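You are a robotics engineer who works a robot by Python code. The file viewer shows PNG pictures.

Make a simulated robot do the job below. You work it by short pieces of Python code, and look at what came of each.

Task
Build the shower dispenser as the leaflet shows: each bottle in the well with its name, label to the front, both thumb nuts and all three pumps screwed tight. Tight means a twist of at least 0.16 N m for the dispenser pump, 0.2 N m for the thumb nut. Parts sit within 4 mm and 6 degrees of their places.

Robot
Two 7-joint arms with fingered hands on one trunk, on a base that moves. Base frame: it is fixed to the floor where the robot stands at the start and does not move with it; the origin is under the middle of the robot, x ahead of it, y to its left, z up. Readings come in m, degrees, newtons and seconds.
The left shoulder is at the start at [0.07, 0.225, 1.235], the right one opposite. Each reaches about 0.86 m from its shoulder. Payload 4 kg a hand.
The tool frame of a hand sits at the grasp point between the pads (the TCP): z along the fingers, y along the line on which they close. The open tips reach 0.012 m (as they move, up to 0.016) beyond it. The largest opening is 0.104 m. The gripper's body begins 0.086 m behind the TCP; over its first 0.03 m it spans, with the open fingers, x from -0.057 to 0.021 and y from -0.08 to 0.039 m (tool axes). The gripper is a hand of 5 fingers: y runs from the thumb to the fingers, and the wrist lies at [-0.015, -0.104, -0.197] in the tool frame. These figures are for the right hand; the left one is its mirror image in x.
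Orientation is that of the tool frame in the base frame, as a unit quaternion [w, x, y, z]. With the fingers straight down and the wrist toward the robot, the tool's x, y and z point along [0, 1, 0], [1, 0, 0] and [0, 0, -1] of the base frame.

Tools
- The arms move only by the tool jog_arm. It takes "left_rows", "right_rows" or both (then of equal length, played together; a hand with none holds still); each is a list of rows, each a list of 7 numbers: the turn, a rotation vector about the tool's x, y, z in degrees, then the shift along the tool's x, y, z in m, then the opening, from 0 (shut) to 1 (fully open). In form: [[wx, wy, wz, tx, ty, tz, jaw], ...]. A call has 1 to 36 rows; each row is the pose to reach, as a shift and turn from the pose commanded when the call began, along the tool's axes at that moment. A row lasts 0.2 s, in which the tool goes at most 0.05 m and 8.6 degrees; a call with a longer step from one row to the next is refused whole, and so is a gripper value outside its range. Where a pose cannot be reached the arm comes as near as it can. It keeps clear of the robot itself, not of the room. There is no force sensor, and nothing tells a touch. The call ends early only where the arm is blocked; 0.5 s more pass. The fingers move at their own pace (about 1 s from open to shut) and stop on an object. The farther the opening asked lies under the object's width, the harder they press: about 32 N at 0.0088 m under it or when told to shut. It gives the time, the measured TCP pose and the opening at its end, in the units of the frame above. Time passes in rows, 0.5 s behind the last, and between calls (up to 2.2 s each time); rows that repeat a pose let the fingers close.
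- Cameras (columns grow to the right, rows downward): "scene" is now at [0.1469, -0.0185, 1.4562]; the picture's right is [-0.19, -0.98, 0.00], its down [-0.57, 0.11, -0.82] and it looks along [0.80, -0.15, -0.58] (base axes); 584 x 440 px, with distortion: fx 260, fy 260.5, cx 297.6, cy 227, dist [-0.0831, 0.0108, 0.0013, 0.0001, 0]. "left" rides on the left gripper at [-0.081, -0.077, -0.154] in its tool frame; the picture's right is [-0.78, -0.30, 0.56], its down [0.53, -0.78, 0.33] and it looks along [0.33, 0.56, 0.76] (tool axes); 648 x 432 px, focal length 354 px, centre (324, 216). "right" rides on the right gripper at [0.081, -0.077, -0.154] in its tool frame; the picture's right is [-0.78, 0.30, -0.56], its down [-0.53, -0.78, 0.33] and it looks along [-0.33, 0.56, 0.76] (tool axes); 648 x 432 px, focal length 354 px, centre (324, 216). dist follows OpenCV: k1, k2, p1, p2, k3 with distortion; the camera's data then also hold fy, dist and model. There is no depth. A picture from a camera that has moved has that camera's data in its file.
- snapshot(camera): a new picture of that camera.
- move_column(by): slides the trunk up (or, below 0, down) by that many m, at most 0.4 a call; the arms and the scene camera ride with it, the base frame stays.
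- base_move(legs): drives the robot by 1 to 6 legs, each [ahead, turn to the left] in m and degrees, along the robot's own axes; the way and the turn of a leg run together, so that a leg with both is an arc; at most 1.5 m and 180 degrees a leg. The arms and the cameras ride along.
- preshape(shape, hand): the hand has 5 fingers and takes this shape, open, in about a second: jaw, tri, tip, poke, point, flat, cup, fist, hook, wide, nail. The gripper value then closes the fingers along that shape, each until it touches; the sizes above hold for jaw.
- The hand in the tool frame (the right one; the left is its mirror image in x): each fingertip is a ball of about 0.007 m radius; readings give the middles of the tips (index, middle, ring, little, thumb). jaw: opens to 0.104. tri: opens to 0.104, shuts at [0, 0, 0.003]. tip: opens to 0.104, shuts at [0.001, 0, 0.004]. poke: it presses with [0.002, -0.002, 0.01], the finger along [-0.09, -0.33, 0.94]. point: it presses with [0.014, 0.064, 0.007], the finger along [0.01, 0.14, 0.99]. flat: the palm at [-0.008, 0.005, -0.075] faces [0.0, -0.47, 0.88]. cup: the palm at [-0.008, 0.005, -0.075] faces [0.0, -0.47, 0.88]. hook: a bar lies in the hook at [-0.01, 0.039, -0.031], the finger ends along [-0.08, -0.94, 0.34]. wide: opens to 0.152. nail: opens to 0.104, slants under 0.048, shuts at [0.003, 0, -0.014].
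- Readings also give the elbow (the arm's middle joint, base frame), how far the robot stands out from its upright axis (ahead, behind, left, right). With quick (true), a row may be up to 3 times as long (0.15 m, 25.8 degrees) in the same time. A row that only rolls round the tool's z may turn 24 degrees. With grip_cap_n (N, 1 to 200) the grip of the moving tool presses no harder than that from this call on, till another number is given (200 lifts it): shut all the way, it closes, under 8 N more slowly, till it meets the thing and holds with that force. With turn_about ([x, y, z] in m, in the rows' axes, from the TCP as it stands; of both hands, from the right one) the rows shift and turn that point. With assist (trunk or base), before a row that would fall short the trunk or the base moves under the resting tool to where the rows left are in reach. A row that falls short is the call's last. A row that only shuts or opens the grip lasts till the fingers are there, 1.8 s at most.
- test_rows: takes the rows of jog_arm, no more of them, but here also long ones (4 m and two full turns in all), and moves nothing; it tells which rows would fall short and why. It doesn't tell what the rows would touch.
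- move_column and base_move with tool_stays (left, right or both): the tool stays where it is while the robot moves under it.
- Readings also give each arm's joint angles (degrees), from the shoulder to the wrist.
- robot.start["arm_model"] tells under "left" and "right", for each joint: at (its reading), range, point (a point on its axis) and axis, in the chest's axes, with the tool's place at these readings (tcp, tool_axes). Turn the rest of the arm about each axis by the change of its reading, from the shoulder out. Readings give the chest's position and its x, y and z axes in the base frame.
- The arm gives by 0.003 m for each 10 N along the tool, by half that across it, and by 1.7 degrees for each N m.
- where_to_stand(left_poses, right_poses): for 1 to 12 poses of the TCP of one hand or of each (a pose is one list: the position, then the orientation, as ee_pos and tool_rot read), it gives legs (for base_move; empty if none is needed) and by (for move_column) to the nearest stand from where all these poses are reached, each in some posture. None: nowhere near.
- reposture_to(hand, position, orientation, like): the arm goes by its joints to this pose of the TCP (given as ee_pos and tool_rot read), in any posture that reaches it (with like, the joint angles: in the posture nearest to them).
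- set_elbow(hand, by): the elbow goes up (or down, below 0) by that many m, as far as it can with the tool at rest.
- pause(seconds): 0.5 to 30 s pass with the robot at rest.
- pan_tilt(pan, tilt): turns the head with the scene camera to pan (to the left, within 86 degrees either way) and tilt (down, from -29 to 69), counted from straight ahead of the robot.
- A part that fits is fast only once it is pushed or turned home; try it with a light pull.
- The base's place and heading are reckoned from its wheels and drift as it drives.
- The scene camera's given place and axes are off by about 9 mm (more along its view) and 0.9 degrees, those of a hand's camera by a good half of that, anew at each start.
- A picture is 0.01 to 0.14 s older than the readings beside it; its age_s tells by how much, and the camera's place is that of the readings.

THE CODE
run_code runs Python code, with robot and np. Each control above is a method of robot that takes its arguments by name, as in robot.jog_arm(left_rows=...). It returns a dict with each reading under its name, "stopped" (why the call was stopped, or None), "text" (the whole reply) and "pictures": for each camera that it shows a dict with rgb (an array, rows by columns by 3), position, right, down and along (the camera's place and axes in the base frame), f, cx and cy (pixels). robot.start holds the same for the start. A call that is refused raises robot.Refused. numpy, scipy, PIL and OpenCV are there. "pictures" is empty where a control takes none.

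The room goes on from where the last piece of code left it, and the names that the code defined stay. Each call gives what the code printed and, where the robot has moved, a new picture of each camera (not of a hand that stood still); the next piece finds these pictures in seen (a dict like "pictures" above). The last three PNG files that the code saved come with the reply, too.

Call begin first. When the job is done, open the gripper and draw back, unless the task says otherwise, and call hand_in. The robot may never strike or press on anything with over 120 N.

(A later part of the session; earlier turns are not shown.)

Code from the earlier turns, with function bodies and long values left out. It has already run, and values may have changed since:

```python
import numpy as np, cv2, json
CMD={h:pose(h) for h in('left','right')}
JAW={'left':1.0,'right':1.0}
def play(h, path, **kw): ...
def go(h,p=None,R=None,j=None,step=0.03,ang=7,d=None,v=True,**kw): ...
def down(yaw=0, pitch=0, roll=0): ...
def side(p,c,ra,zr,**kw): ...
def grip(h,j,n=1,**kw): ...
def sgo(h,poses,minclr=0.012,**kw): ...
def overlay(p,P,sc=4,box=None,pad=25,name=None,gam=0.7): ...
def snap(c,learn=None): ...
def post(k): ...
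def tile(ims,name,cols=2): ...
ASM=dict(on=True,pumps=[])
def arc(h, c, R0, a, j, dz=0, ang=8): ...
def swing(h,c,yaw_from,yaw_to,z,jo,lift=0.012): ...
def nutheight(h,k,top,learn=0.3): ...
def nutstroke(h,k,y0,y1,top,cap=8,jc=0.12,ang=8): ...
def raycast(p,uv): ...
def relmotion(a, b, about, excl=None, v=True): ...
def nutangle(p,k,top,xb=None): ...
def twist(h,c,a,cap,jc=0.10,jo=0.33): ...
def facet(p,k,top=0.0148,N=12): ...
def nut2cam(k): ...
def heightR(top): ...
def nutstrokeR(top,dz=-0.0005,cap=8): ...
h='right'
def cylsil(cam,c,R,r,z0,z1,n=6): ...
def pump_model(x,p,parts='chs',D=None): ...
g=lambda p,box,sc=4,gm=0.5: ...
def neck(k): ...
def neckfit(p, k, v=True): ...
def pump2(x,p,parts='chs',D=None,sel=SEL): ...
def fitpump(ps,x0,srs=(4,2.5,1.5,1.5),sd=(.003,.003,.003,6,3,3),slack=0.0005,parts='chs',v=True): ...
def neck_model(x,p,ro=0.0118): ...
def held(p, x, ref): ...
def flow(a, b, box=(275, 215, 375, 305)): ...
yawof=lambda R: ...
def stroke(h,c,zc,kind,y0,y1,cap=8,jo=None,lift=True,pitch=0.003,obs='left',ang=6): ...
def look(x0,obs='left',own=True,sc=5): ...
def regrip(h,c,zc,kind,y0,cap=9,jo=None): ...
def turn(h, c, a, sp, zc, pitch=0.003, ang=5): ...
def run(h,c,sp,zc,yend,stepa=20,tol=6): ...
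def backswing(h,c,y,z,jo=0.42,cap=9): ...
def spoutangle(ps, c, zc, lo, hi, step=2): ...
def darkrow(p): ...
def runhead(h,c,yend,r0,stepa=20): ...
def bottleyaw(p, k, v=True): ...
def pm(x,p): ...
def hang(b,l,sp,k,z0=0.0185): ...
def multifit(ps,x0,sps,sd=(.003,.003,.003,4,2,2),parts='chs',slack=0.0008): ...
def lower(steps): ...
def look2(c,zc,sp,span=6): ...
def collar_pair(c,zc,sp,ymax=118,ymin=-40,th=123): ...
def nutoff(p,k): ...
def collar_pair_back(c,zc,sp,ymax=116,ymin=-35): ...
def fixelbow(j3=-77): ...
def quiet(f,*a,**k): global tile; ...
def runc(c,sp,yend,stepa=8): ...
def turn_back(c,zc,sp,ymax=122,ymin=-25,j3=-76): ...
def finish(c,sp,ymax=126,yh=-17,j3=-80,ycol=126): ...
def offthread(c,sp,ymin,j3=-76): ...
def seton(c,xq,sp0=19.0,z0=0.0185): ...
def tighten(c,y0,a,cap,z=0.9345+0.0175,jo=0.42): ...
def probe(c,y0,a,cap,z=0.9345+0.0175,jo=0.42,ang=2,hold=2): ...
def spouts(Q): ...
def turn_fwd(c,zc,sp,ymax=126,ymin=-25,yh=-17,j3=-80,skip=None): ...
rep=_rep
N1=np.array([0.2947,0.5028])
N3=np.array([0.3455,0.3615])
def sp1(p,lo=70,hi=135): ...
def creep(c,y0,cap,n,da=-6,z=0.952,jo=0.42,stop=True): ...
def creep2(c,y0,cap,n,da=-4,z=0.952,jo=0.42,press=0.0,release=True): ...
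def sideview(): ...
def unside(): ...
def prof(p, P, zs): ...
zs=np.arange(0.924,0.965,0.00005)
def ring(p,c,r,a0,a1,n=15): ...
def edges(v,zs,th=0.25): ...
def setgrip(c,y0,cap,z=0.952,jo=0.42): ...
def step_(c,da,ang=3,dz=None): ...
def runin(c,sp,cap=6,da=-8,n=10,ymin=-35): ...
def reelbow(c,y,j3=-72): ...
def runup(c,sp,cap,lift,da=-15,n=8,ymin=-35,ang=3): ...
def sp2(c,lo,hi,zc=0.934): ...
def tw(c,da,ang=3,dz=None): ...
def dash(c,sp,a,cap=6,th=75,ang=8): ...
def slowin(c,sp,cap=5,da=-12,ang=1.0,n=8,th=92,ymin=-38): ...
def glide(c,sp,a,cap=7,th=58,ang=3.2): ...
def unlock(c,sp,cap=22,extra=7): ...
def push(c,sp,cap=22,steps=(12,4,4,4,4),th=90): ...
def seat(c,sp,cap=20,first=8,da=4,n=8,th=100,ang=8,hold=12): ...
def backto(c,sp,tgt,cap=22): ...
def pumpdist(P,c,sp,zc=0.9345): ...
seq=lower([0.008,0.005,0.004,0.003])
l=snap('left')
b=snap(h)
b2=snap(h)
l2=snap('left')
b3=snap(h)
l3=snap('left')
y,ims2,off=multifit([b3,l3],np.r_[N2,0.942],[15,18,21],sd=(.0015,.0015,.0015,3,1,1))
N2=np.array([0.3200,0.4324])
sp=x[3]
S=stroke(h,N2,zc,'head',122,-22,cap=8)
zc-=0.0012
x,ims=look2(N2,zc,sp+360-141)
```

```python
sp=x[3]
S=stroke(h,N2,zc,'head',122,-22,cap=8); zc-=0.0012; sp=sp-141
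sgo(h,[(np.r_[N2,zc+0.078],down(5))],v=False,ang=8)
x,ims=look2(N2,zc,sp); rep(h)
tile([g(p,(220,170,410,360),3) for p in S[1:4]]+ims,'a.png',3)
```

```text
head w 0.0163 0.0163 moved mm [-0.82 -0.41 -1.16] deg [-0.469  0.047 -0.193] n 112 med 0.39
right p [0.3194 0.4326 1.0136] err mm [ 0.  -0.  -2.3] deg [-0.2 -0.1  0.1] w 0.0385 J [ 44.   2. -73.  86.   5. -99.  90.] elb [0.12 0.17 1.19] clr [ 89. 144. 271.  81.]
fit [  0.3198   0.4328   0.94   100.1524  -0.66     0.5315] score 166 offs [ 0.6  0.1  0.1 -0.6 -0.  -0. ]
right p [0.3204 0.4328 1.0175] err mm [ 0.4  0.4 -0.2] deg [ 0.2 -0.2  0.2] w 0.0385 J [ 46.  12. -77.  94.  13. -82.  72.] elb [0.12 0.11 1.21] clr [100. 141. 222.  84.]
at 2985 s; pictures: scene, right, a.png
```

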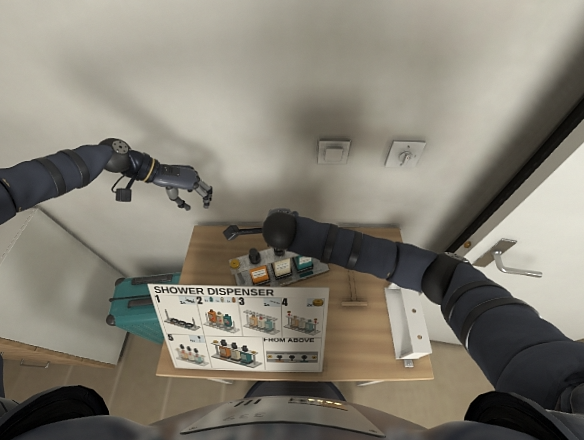

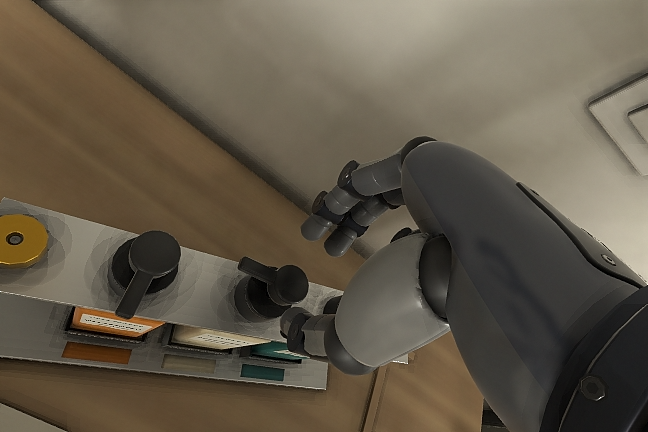

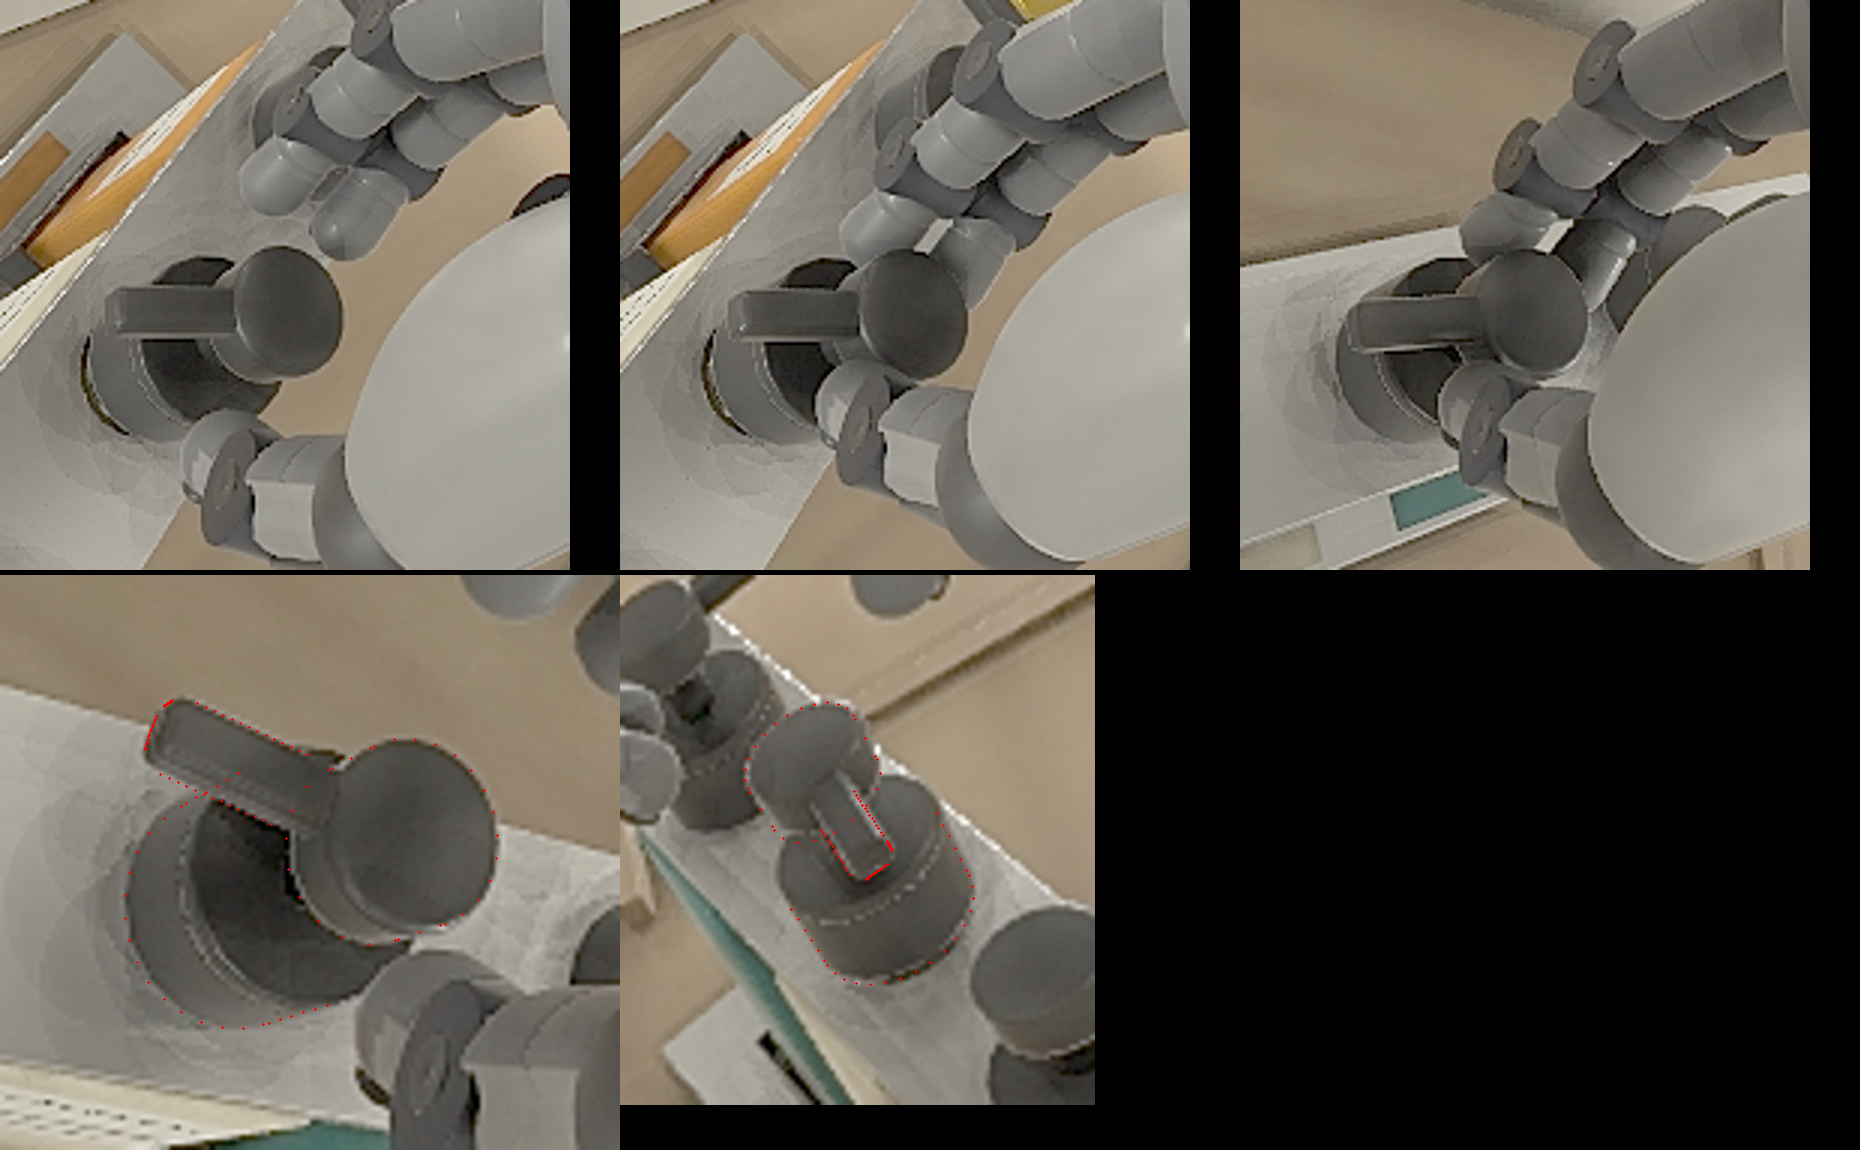

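```python
sp=x[3]; zc=0.9399
S=stroke(h,N2,zc,'collar',sp-50,-26,cap=9,jo=0.46); zc-=0.0006; sp=sp-(sp-50+26)*0.97
sgo(h,[(np.r_[N2,zc+0.085],down(10))],v=False,ang=8); fixelbow(-77)
x,ims=look2(N2,zc,sp); sp=x[3]
assert 10<sp<35
S2=stroke(h,N2,zc,'head',122,-24,cap=8); zc-=0.0012
sgo(h,[(np.r_[N2,zc+0.078],down(30)),(np.r_[N2,zc+0.078],down(122))],v=False,ang=8)
x,ims2=look2(N2,zc,sp+360-141); rep(h)
tile([g(p,(220,170,410,360),3) for p in (S[2],S[3],S2[3])]+ims[:1]+ims2,'a.png',3)
```

```text
collar w 0.0258 0.0254 moved mm [-1.17 -0.97 -0.01] deg [-0.091 -0.117 -0.115] n 149 med 0.38
right p [0.3189 0.4328 1.0161] err mm [-0.5  0.1  1.2] deg [-0.3  0.2  0. ] w 0.0475 J [  39.   -1.  -67.   84.   -2. -101.   88.] elb [0.1  0.18 1.18] clr [ 79. 146. 296.  80.]
right p [0.3205 0.4308 1.0245] err mm [0. 0. 0.] deg [0. 0. 0.] w 0.0475 J [ 48.  14. -77.  96.  15. -79.  68.] elb [0.13 0.1  1.21] clr [107. 141. 213.  90.]
fit [ 0.3201  0.4328  0.9402 24.8284 -0.3118  0.1479] score 173 offs [ 0.9  0.1  0.5 -0.9 -0.  -0.3]
head w 0.0179 0.0176 moved mm [-0.4   0.29  0.56] deg [-0.072 -0.081 -0.012] n 158 med 0.19
right p [0.3188 0.4339 1.0144] err mm [-0.6  1.2  0.1] deg [-0.2 -0.  -0.1] w 0.0368 J [  43.    2.  -73.   85.    5. -100.   92.] elb [0.12 0.17 1.19] clr [ 88. 144. 274.  80.]
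fit [  0.3199   0.4309   0.9378 252.1134  -3.038    0.3601] score 135 offs [ 0.3  0.  -0.1 -0.3 -0.3  0.1]
right p [0.3198 0.4325 1.0165] err mm [-0.2  0.1  0.4] deg [0.1 0.2 0.2] w 0.0368 J [ 64.   9. -83.  58. 104. -70. -82.] elb [0.18 0.13 1.28] clr [114.  81. 209.  76.]
at 3022 s; pictures: scene, right, a.png
```

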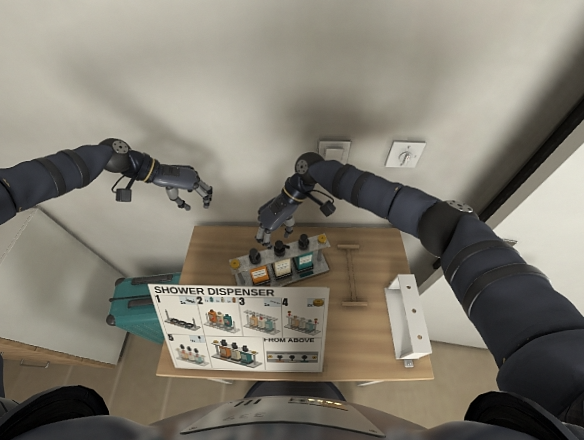

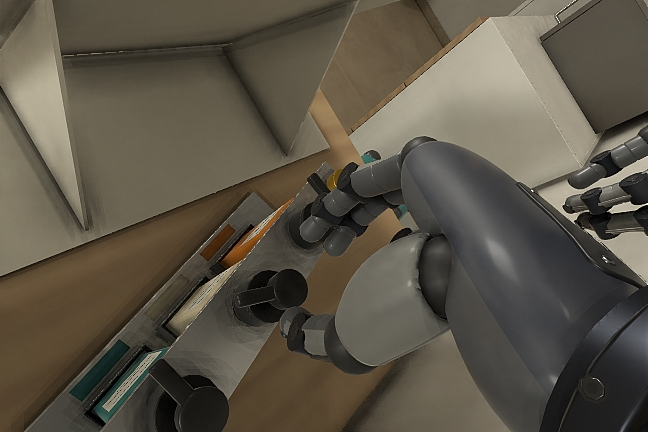

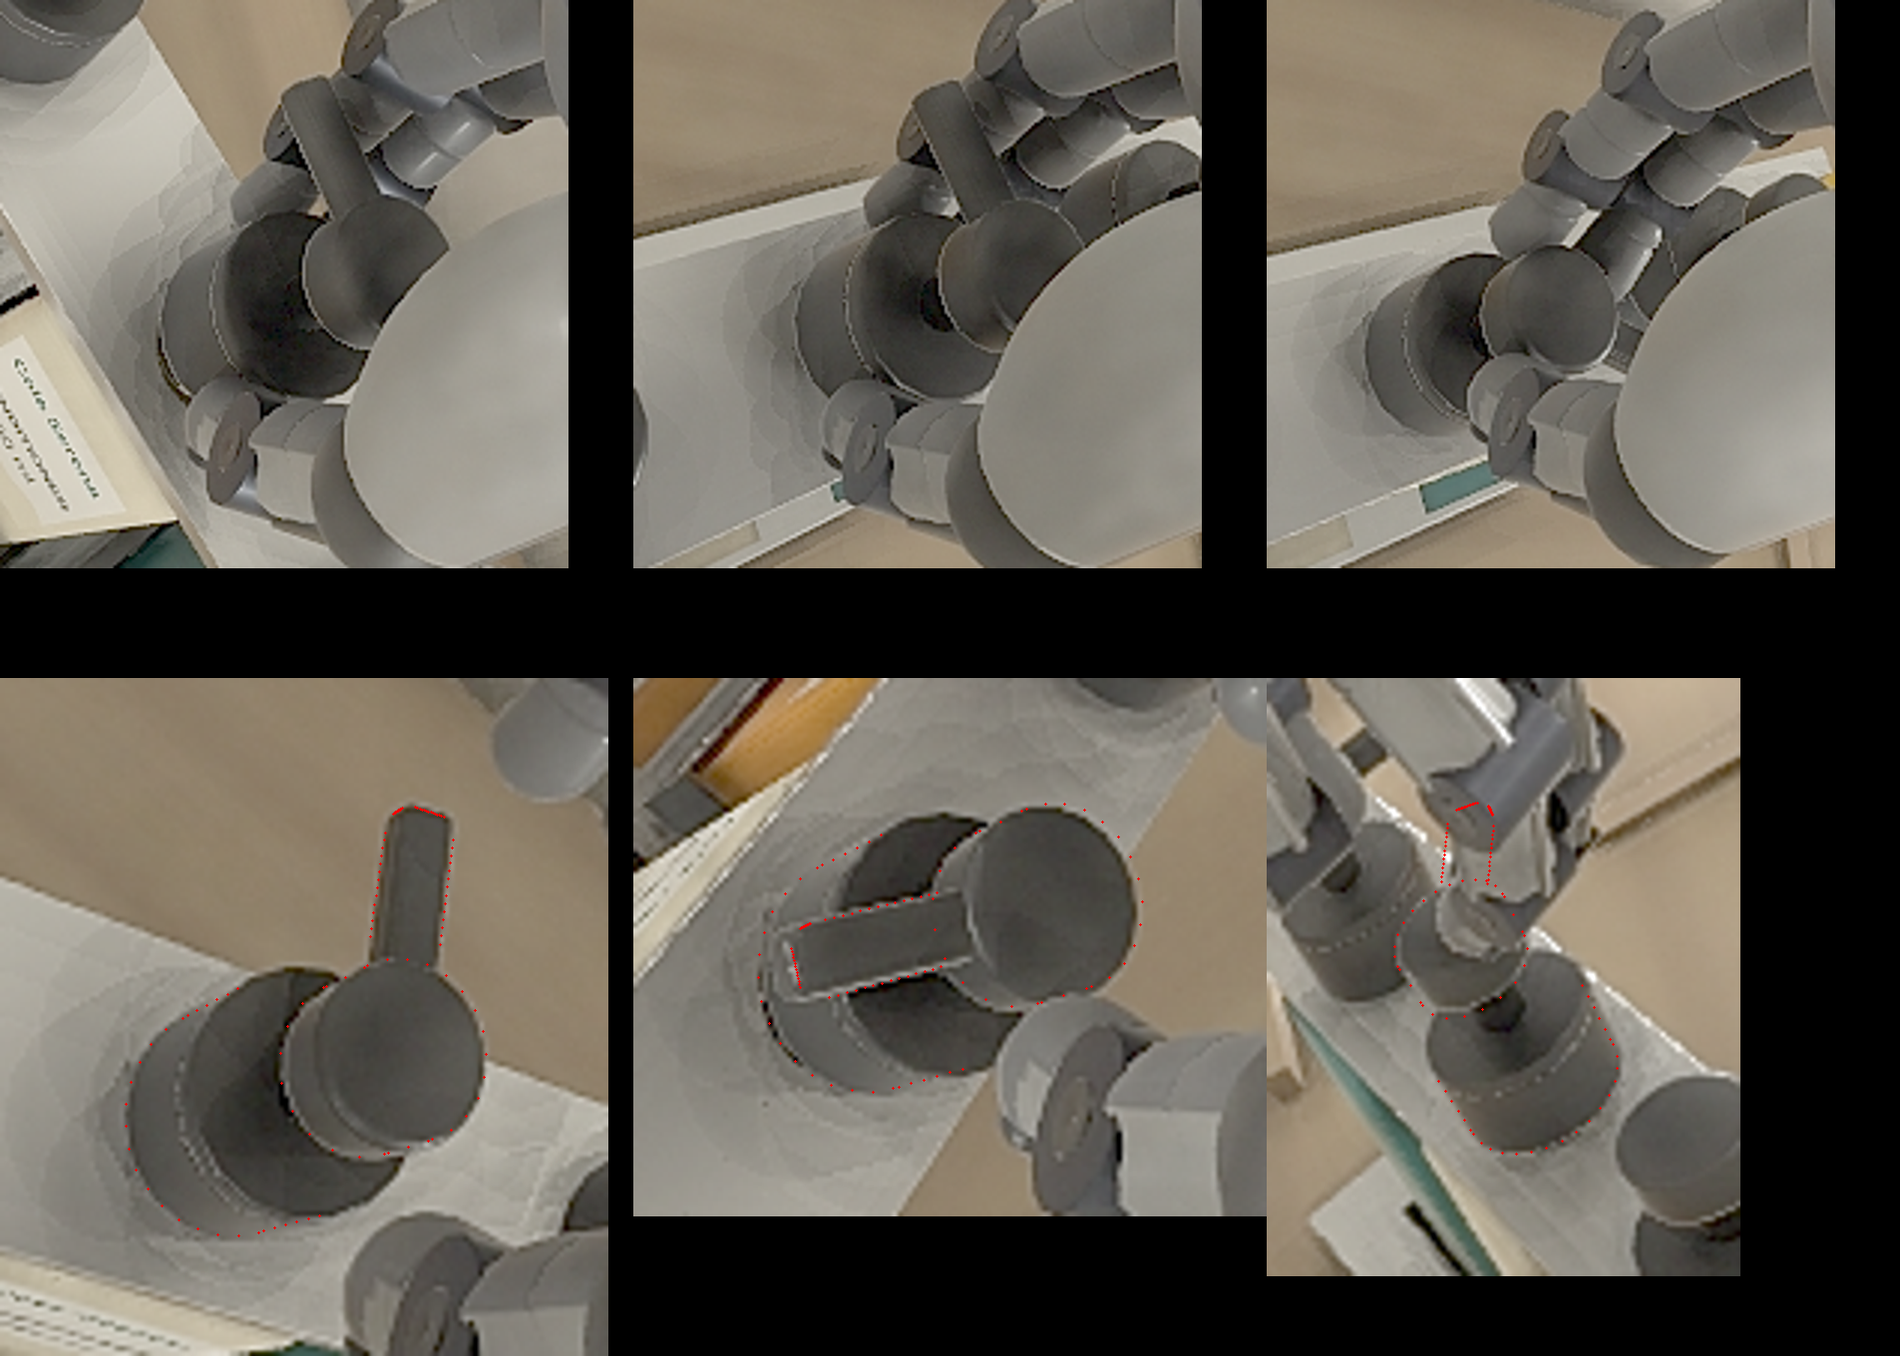

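```python
sp=x[3]; zc=0.9384
S=stroke(h,N2,zc,'head',126,-24,cap=9); zc-=0.0012; sp=sp-146
sgo(h,[(np.r_[N2,zc+0.078],down(5))],v=False,ang=8)
x,ims=look2(N2,zc,sp); sp=x[3]; assert 95<sp<120
S2=stroke(h,N2,zc,'collar',sp-50,-28,cap=9,jo=0.46); zc-=0.0007; sp=sp-(sp-50+28)*0.97
sgo(h,[(np.r_[N2,zc+0.085],down(10))],v=False,ang=8); fixelbow(-77)
x,ims2=look2(N2,zc,sp); sp=x[3]
tile([g(p,(220,170,410,360),3) for p in (S[3],S2[2],S2[3])]+ims[:1]+ims2,'a.png',3)
```

```text
head w 0.0171 0.0154 moved mm [-0.83  0.99  0.91] deg [-0.105 -0.049 -0.349] n 131 med 0.27
right p [0.3183 0.4325 1.0129] err mm [-1.1 -0.2 -0.5] deg [-0.  -0.  -0.1] w 0.0375 J [  42.    2.  -72.   85.    3. -100.   91.] elb [0.11 0.17 1.19] clr [ 85. 144. 277.  79.]
fit [  0.3201   0.4316   0.9364 107.2519  -1.4492   0.3182] score 166 offs [ 0.5  0.1 -0.1 -0.5 -0.3  0. ]
collar w 0.0232 0.0228 moved mm [-2.43  0.02  0.45] deg [ 0.116 -0.094 -0.045] n 171 med 0.43
right p [0.3183 0.4333 1.0114] err mm [-1.1  0.6 -0.8] deg [-0.1  0.1  0.1] w 0.0484 J [  40.   -1.  -68.   83.   -1. -102.   90.] elb [0.1  0.18 1.17] clr [ 80. 146. 295.  80.]
right p [0.3199 0.4322 1.0217] err mm [0. 0. 0.] deg [0. 0. 0.] w 0.0484 J [ 48.  13. -77.  95.  15. -79.  68.] elb [0.13 0.1  1.21] clr [105. 139. 212.  89.]
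fit [ 0.3201  0.4332  0.9372 23.3486 -0.3965  0.053 ] score 180 offs [ 1.   0.4  0.2 -0.9 -0.3 -0.1]
at 3051 s; pictures: scene, right, a.png
```

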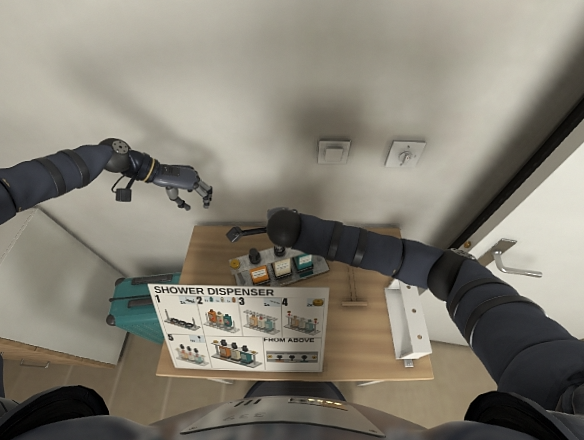

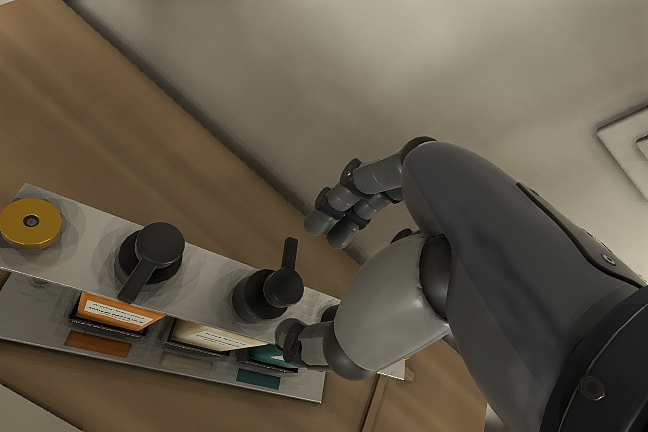

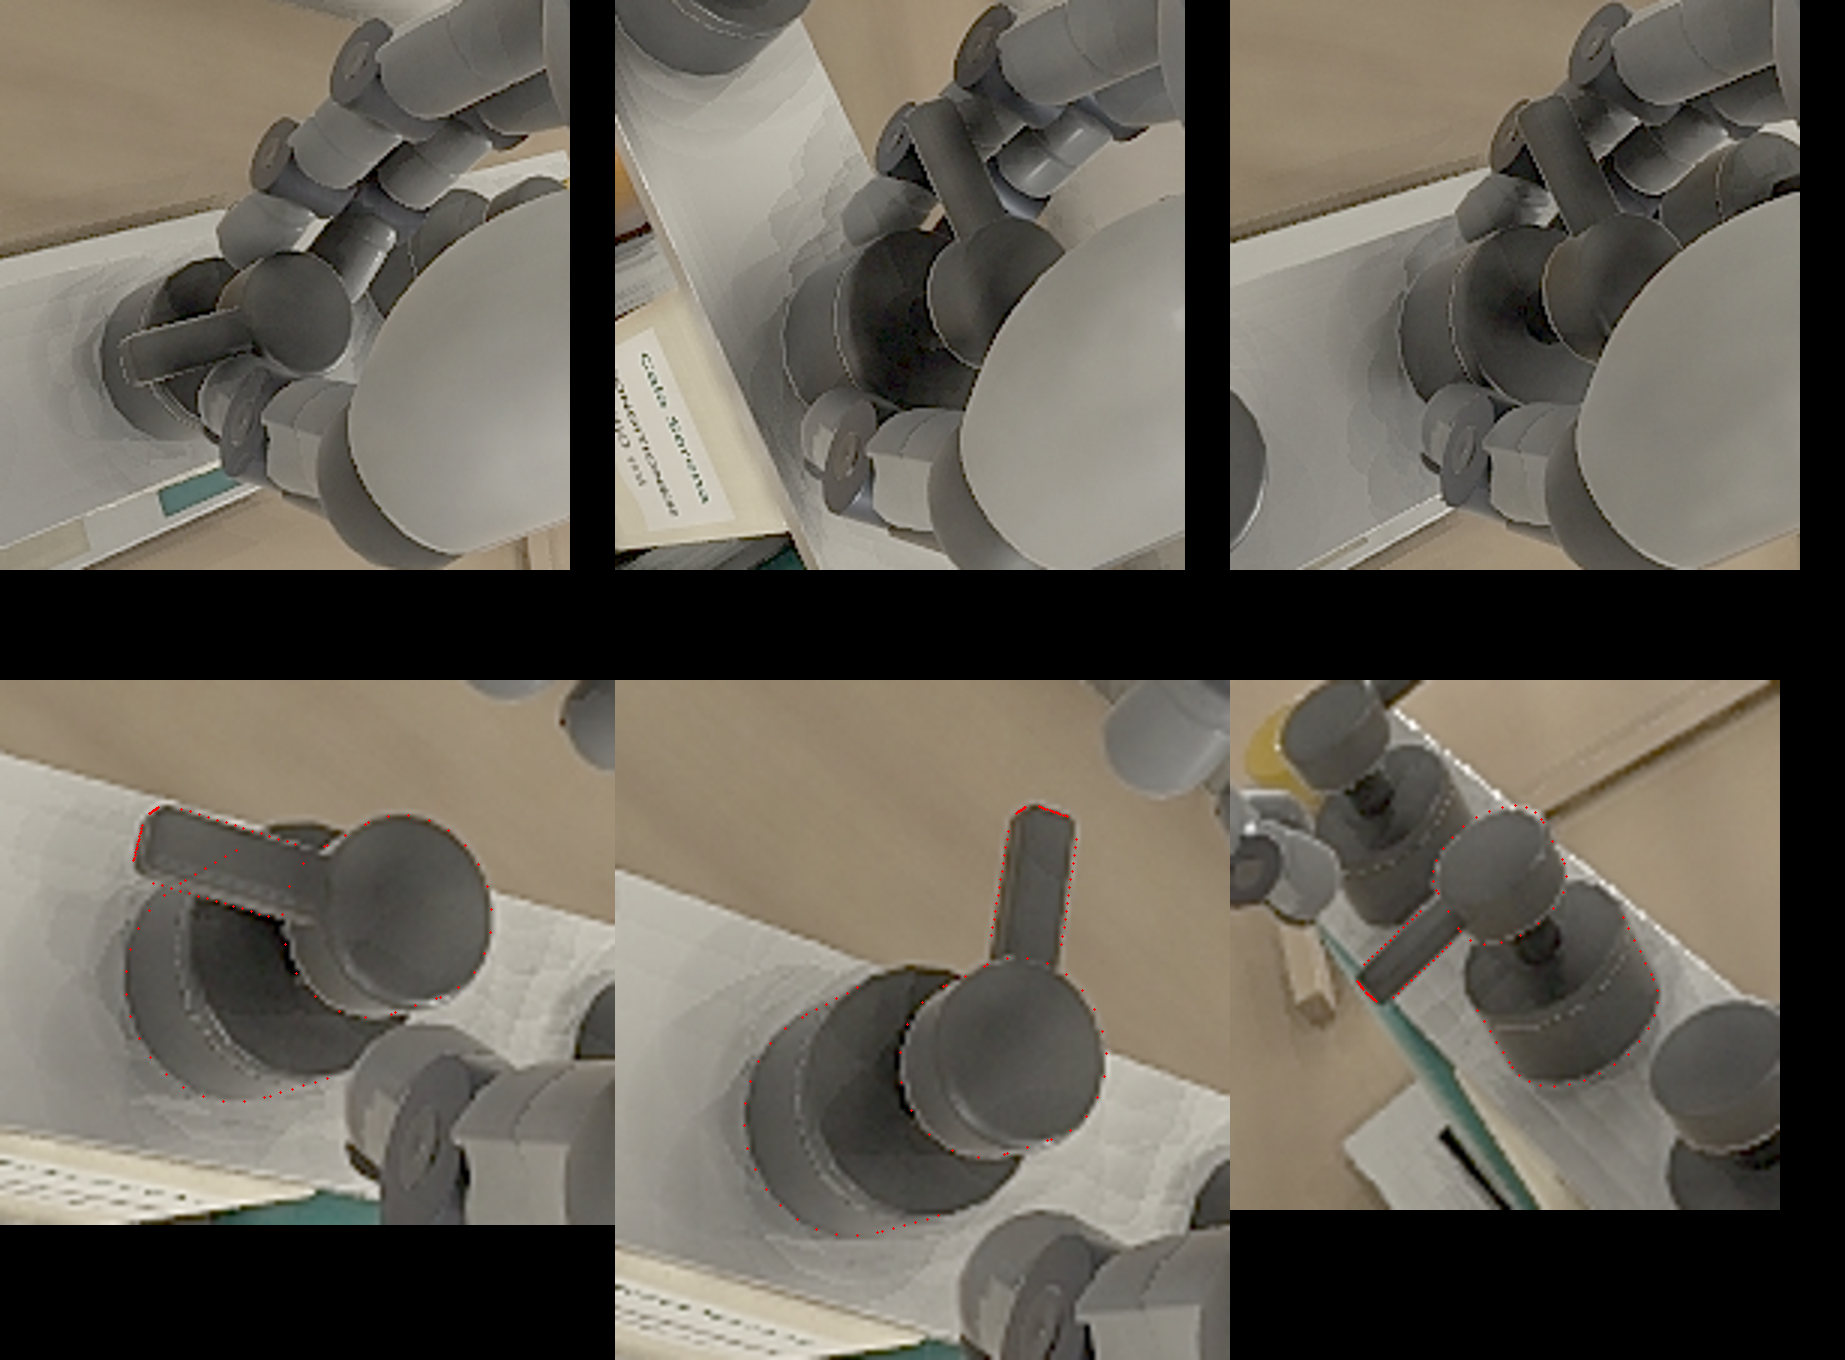

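```python
zc=0.9366
S=stroke(h,N2,zc,'head',126,-22,cap=9); zc-=0.0012
sgo(h,[(np.r_[N2,zc+0.078],down(30)),(np.r_[N2,zc+0.078],down(124))],v=False,ang=8)
x,ims=look2(N2,zc,sp+360-143); sp=x[3]; assert 228<sp<256
S2=regrip(h,N2,zc,'head',124,cap=9)
L=[]
for i in range(8):
    a=-min(8,sp-207)
    if a>-2: break
    tw(N2,a); s,sc_,ps=sp2(N2,sp+a-3,sp+1,zc=0.935); L.append((round(a,1),s,sc_)); d=sp-s; sp=s
    if i>0 and d<abs(a)*0.4: break
print(L,'hand',yawof(CMD[h][1]))
grip(h,0.36,n=3); go(h,d=[0,0,0.03],step=0.014,v=False)
x,ims2=look2(N2,0.935,sp); sp=x[3]; rep(h)
tile([g(p,(220,170,410,360),3) for p in (S[3],S2[2],ps[0])]+ims[:1]+ims2,'a.png',3)
```

```text
head w 0.0162 0.0162 moved mm [-0.75  1.43 -0.99] deg [-0.153  0.153 -0.682] n 123 med 0.50
right p [0.3173 0.432  1.0103] err mm [-2.  -0.7 -1.3] deg [-0.2 -0.1  0.1] w 0.0394 J [ 43.   2. -73.  85.   4. -98.  90.] elb [0.12 0.16 1.19] clr [ 87. 145. 273.  77.]
fit [  0.3207   0.4308   0.934  242.6563   0.2039  -0.2403] score 133 offs [ 0.4 -0.2 -0.  -0.3 -0.  -0.2]
right p [0.3204 0.4337 0.9838] err mm [ 0.3  1.5 -1. ] deg [-0.3  0.3  0. ] w 0.0166 J [ 61.   5. -82.  50. 103. -71. -88.] elb [0.18 0.15 1.27] clr [117.  78. 228.  47.]
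[(-8, 237.3, 74), (-8, 228.8, 63), (-8, 220.4, 77), (-8, 209.7, 84), (-2.7, 208.3, 91)] hand 89.30000000000001
fit [  0.3205   0.4315   0.9342 208.2542  -0.2511  -0.7117] score 168 offs [ 0.3 -0.3  0.3 -0.2  0.2 -0.4]
right p [0.3206 0.4325 1.0158] err mm [0.6 0.4 1.3] deg [-0.1  0.2  0.1] w 0.0384 J [ 63.  18. -87.  77.  89. -48. -40.] elb [0.17 0.07 1.28] clr [113. 133. 166.  73.]
at 3083 s; pictures: scene, right, a.png
```

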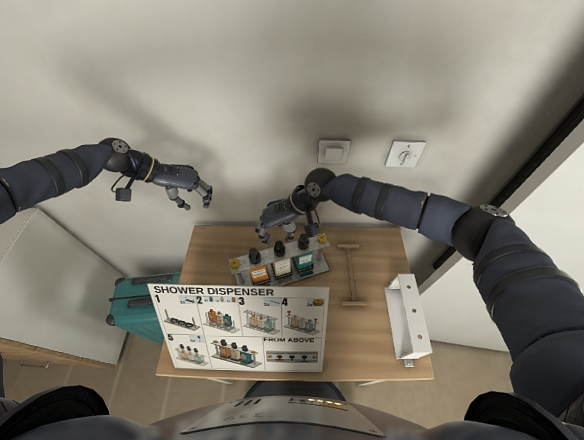

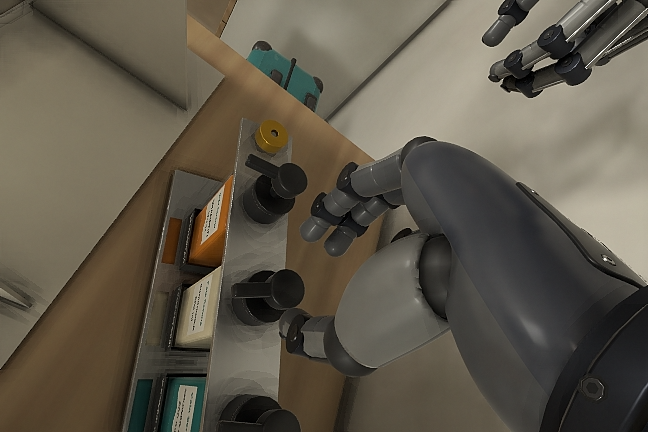

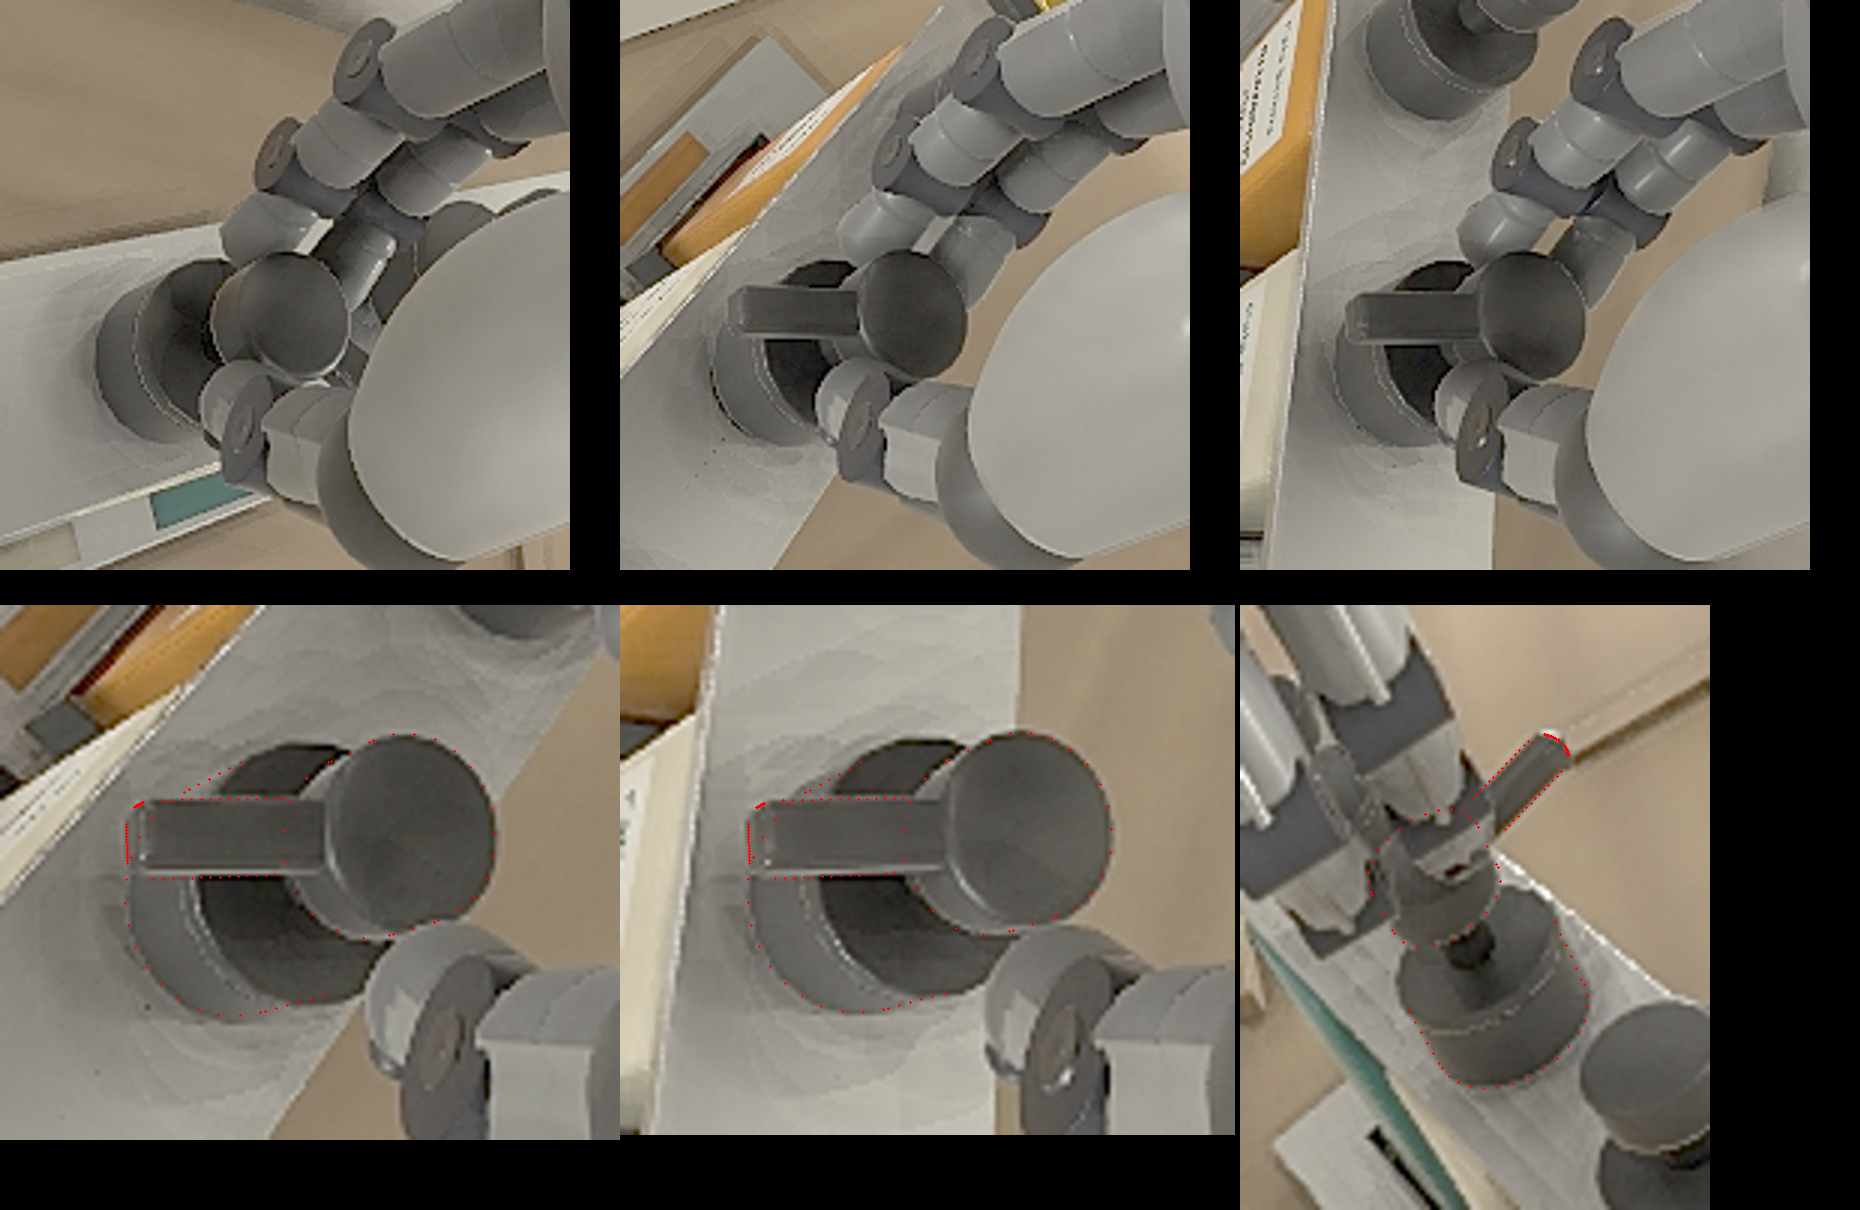

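```python
grip(h,0.42); sgo(h,[(np.r_[N2,1.01],down(82))],v=False); snap(h,learn=0.3)
sgo(h,[(np.r_[N2,0.97],down(82))],step=0.01,v=False,minclr=0.008); l0=snap('left')
sgo(h,[(np.r_[N2,0.952],down(82))],step=0.006,v=False,minclr=0.008); l1=snap('left'); rep(h)
sp,P=seat(N2,sp,cap=15,first=4,da=3,n=12,th=126,ang=8,hold=14)
tile([g(l1,(370,20,530,170),3.2),g(P[0],(170,130,430,370),2),g(P[2],(170,130,430,370),2),overlay(P[3],pump2(np.r_[N2,0.934,sp,0,0],P[3])[0],4,pad=30,gam=0.5)],'a.png',2)
```

```text
right p [0.3193 0.4319 0.9531] err mm [-0.7 -0.5  1.1] deg [-0.3  0.   0.1] w 0.0434 J [ 57.  17. -90.  72.  84. -40. -35.] elb [0.16 0.08 1.26] clr [ 57. 142. 182.  19.]
fwd [(4, 205.1, 102), (7, 201.5, 102), (10, 199.2, 103), (13, 195.8, 97), (16, 192.8, 97), (19, 190.3, 88), (22, 190.0, 90), (25, 190.4, 99), (28, 191.0, 98), (31, 189.2, 103), (34, 190.3, 92)] rest 190.1 spring [ 1.21 -1.37 -0.73] -1.37
at 3098 s; pictures: scene, right, a.png
```

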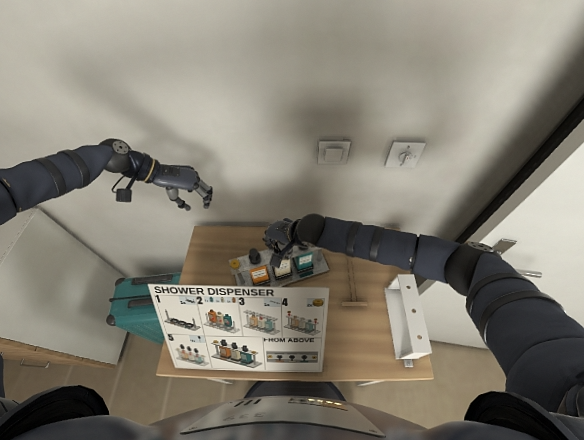

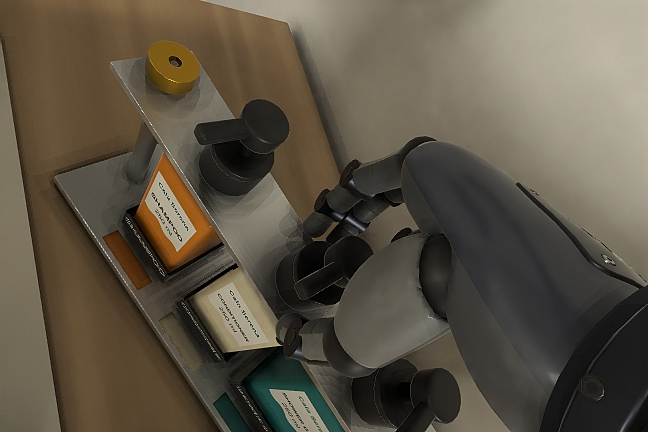

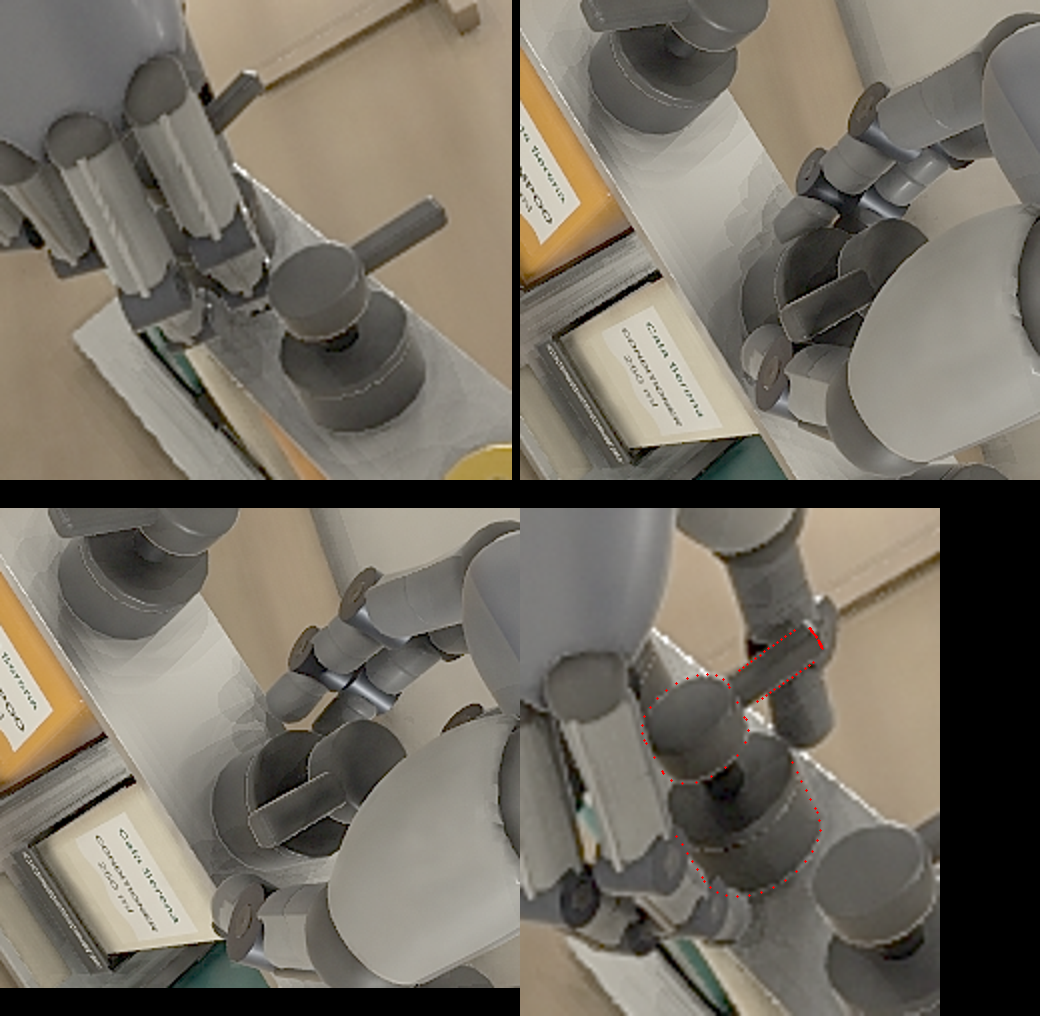

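```python
play(h,arc(h,N2,CMD[h][1],15,0.42,ang=5))
go(h,d=[0,0,0.08],step=0.012,v=False)
ASM['pumps']=[1,0,-1]
sgo(h,[(np.r_[N2,1.045],down(40))],v=False,ang=8)
ps=[snap(h),snap('left')]
ims=[]
for c,s in ((N1,192),(N2,190),(N3,194)):
    x,im,off=multifit(ps,np.r_[c,0.9343],[s-4,s,s+4],sd=(.002,.002,.001,4,1,1))
rep(h)
```

```text
fit [  0.2948   0.5034   0.9351 191.1311  -0.6545  -0.5467] score 182 offs [-0.1  0.1  0.3  0.1  0.   0.2]
fit [  0.3196   0.4332   0.9348 190.1741  -0.1123  -0.1364] score 175 offs [-0.2  0.4  0.2  0.2 -0.2  0.1]
fit [  0.345    0.3621   0.9344 192.3261  -0.8309  -0.5105] score 167 offs [ 0.2  0.4 -0.2 -0.3 -0.3  0.2]
right p [0.3194 0.4347 1.045 ] err mm [-0.6  2.3  0. ] deg [0.2 0.3 0. ] w 0.0432 J [ 59.  22. -85.  98.  37. -58.  44.] elb [0.16 0.05 1.27] clr [119. 143. 161.  73.]
at 3103 s; pictures: scene, right
```

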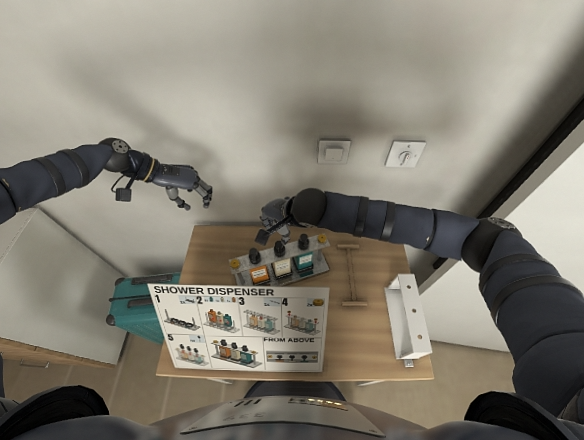

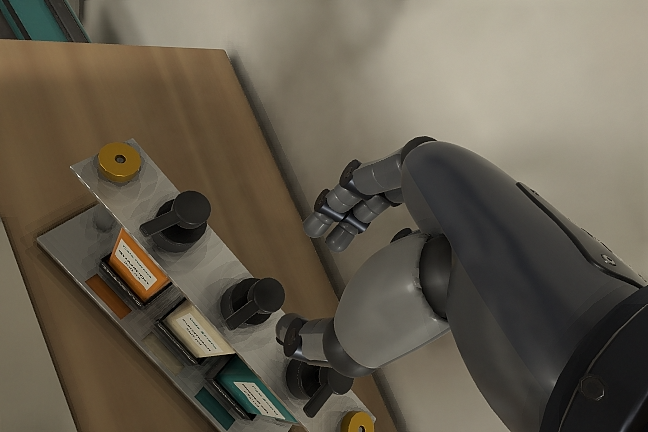

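```python
sgo(h,[(np.r_[N2,1.06],down(8))],v=False,ang=8); fixelbow(-72); grip(h,0.5)
svf=sideview()
ims=[side(svf,np.r_[c,0],0.025,(0.922,0.992),res=0.0001,tick=0.005) for c in (N2,N3)]
tile(ims,'a.png',2)
for c in (N2,N3):
    v=prof(svf,np.r_[ring(svf,c,0.016,-65,-55,6),ring(svf,c,0.016,55,65,6)],zs); print([(float(a),b) for a,b in edges(v,zs,th=2.5)])
```

```text
right p [0.3194 0.4325 1.0607] err mm [0. 0. 0.] deg [0. 0. 0.] w 0.0432 J [ 48.  12. -72.  99.  16. -86.  66.] elb [0.13 0.11 1.21] clr [116. 141. 216.  87.]
right p [0.3312 0.2563 0.9251] err mm [1.2 1.3 0.1] deg [-0.2  0.   0.4] w 0.0504 J [  21.   36.  -77.   68. -117.  -51.  164.] elb [-0.01 -0.02  1.17] clr [ 52. 163. 204.  46.]
[(927.65, 5.6), (933.0, -6.5), (934.0, 4.2), (935.65, -9.3), (958.2, 8.8)]
[(927.9, 7.1), (933.1, -6.4), (934.1, 2.7), (935.7, -6.1), (958.35, 4.4)]
at 3116 s; pictures: scene, right, a.png
```

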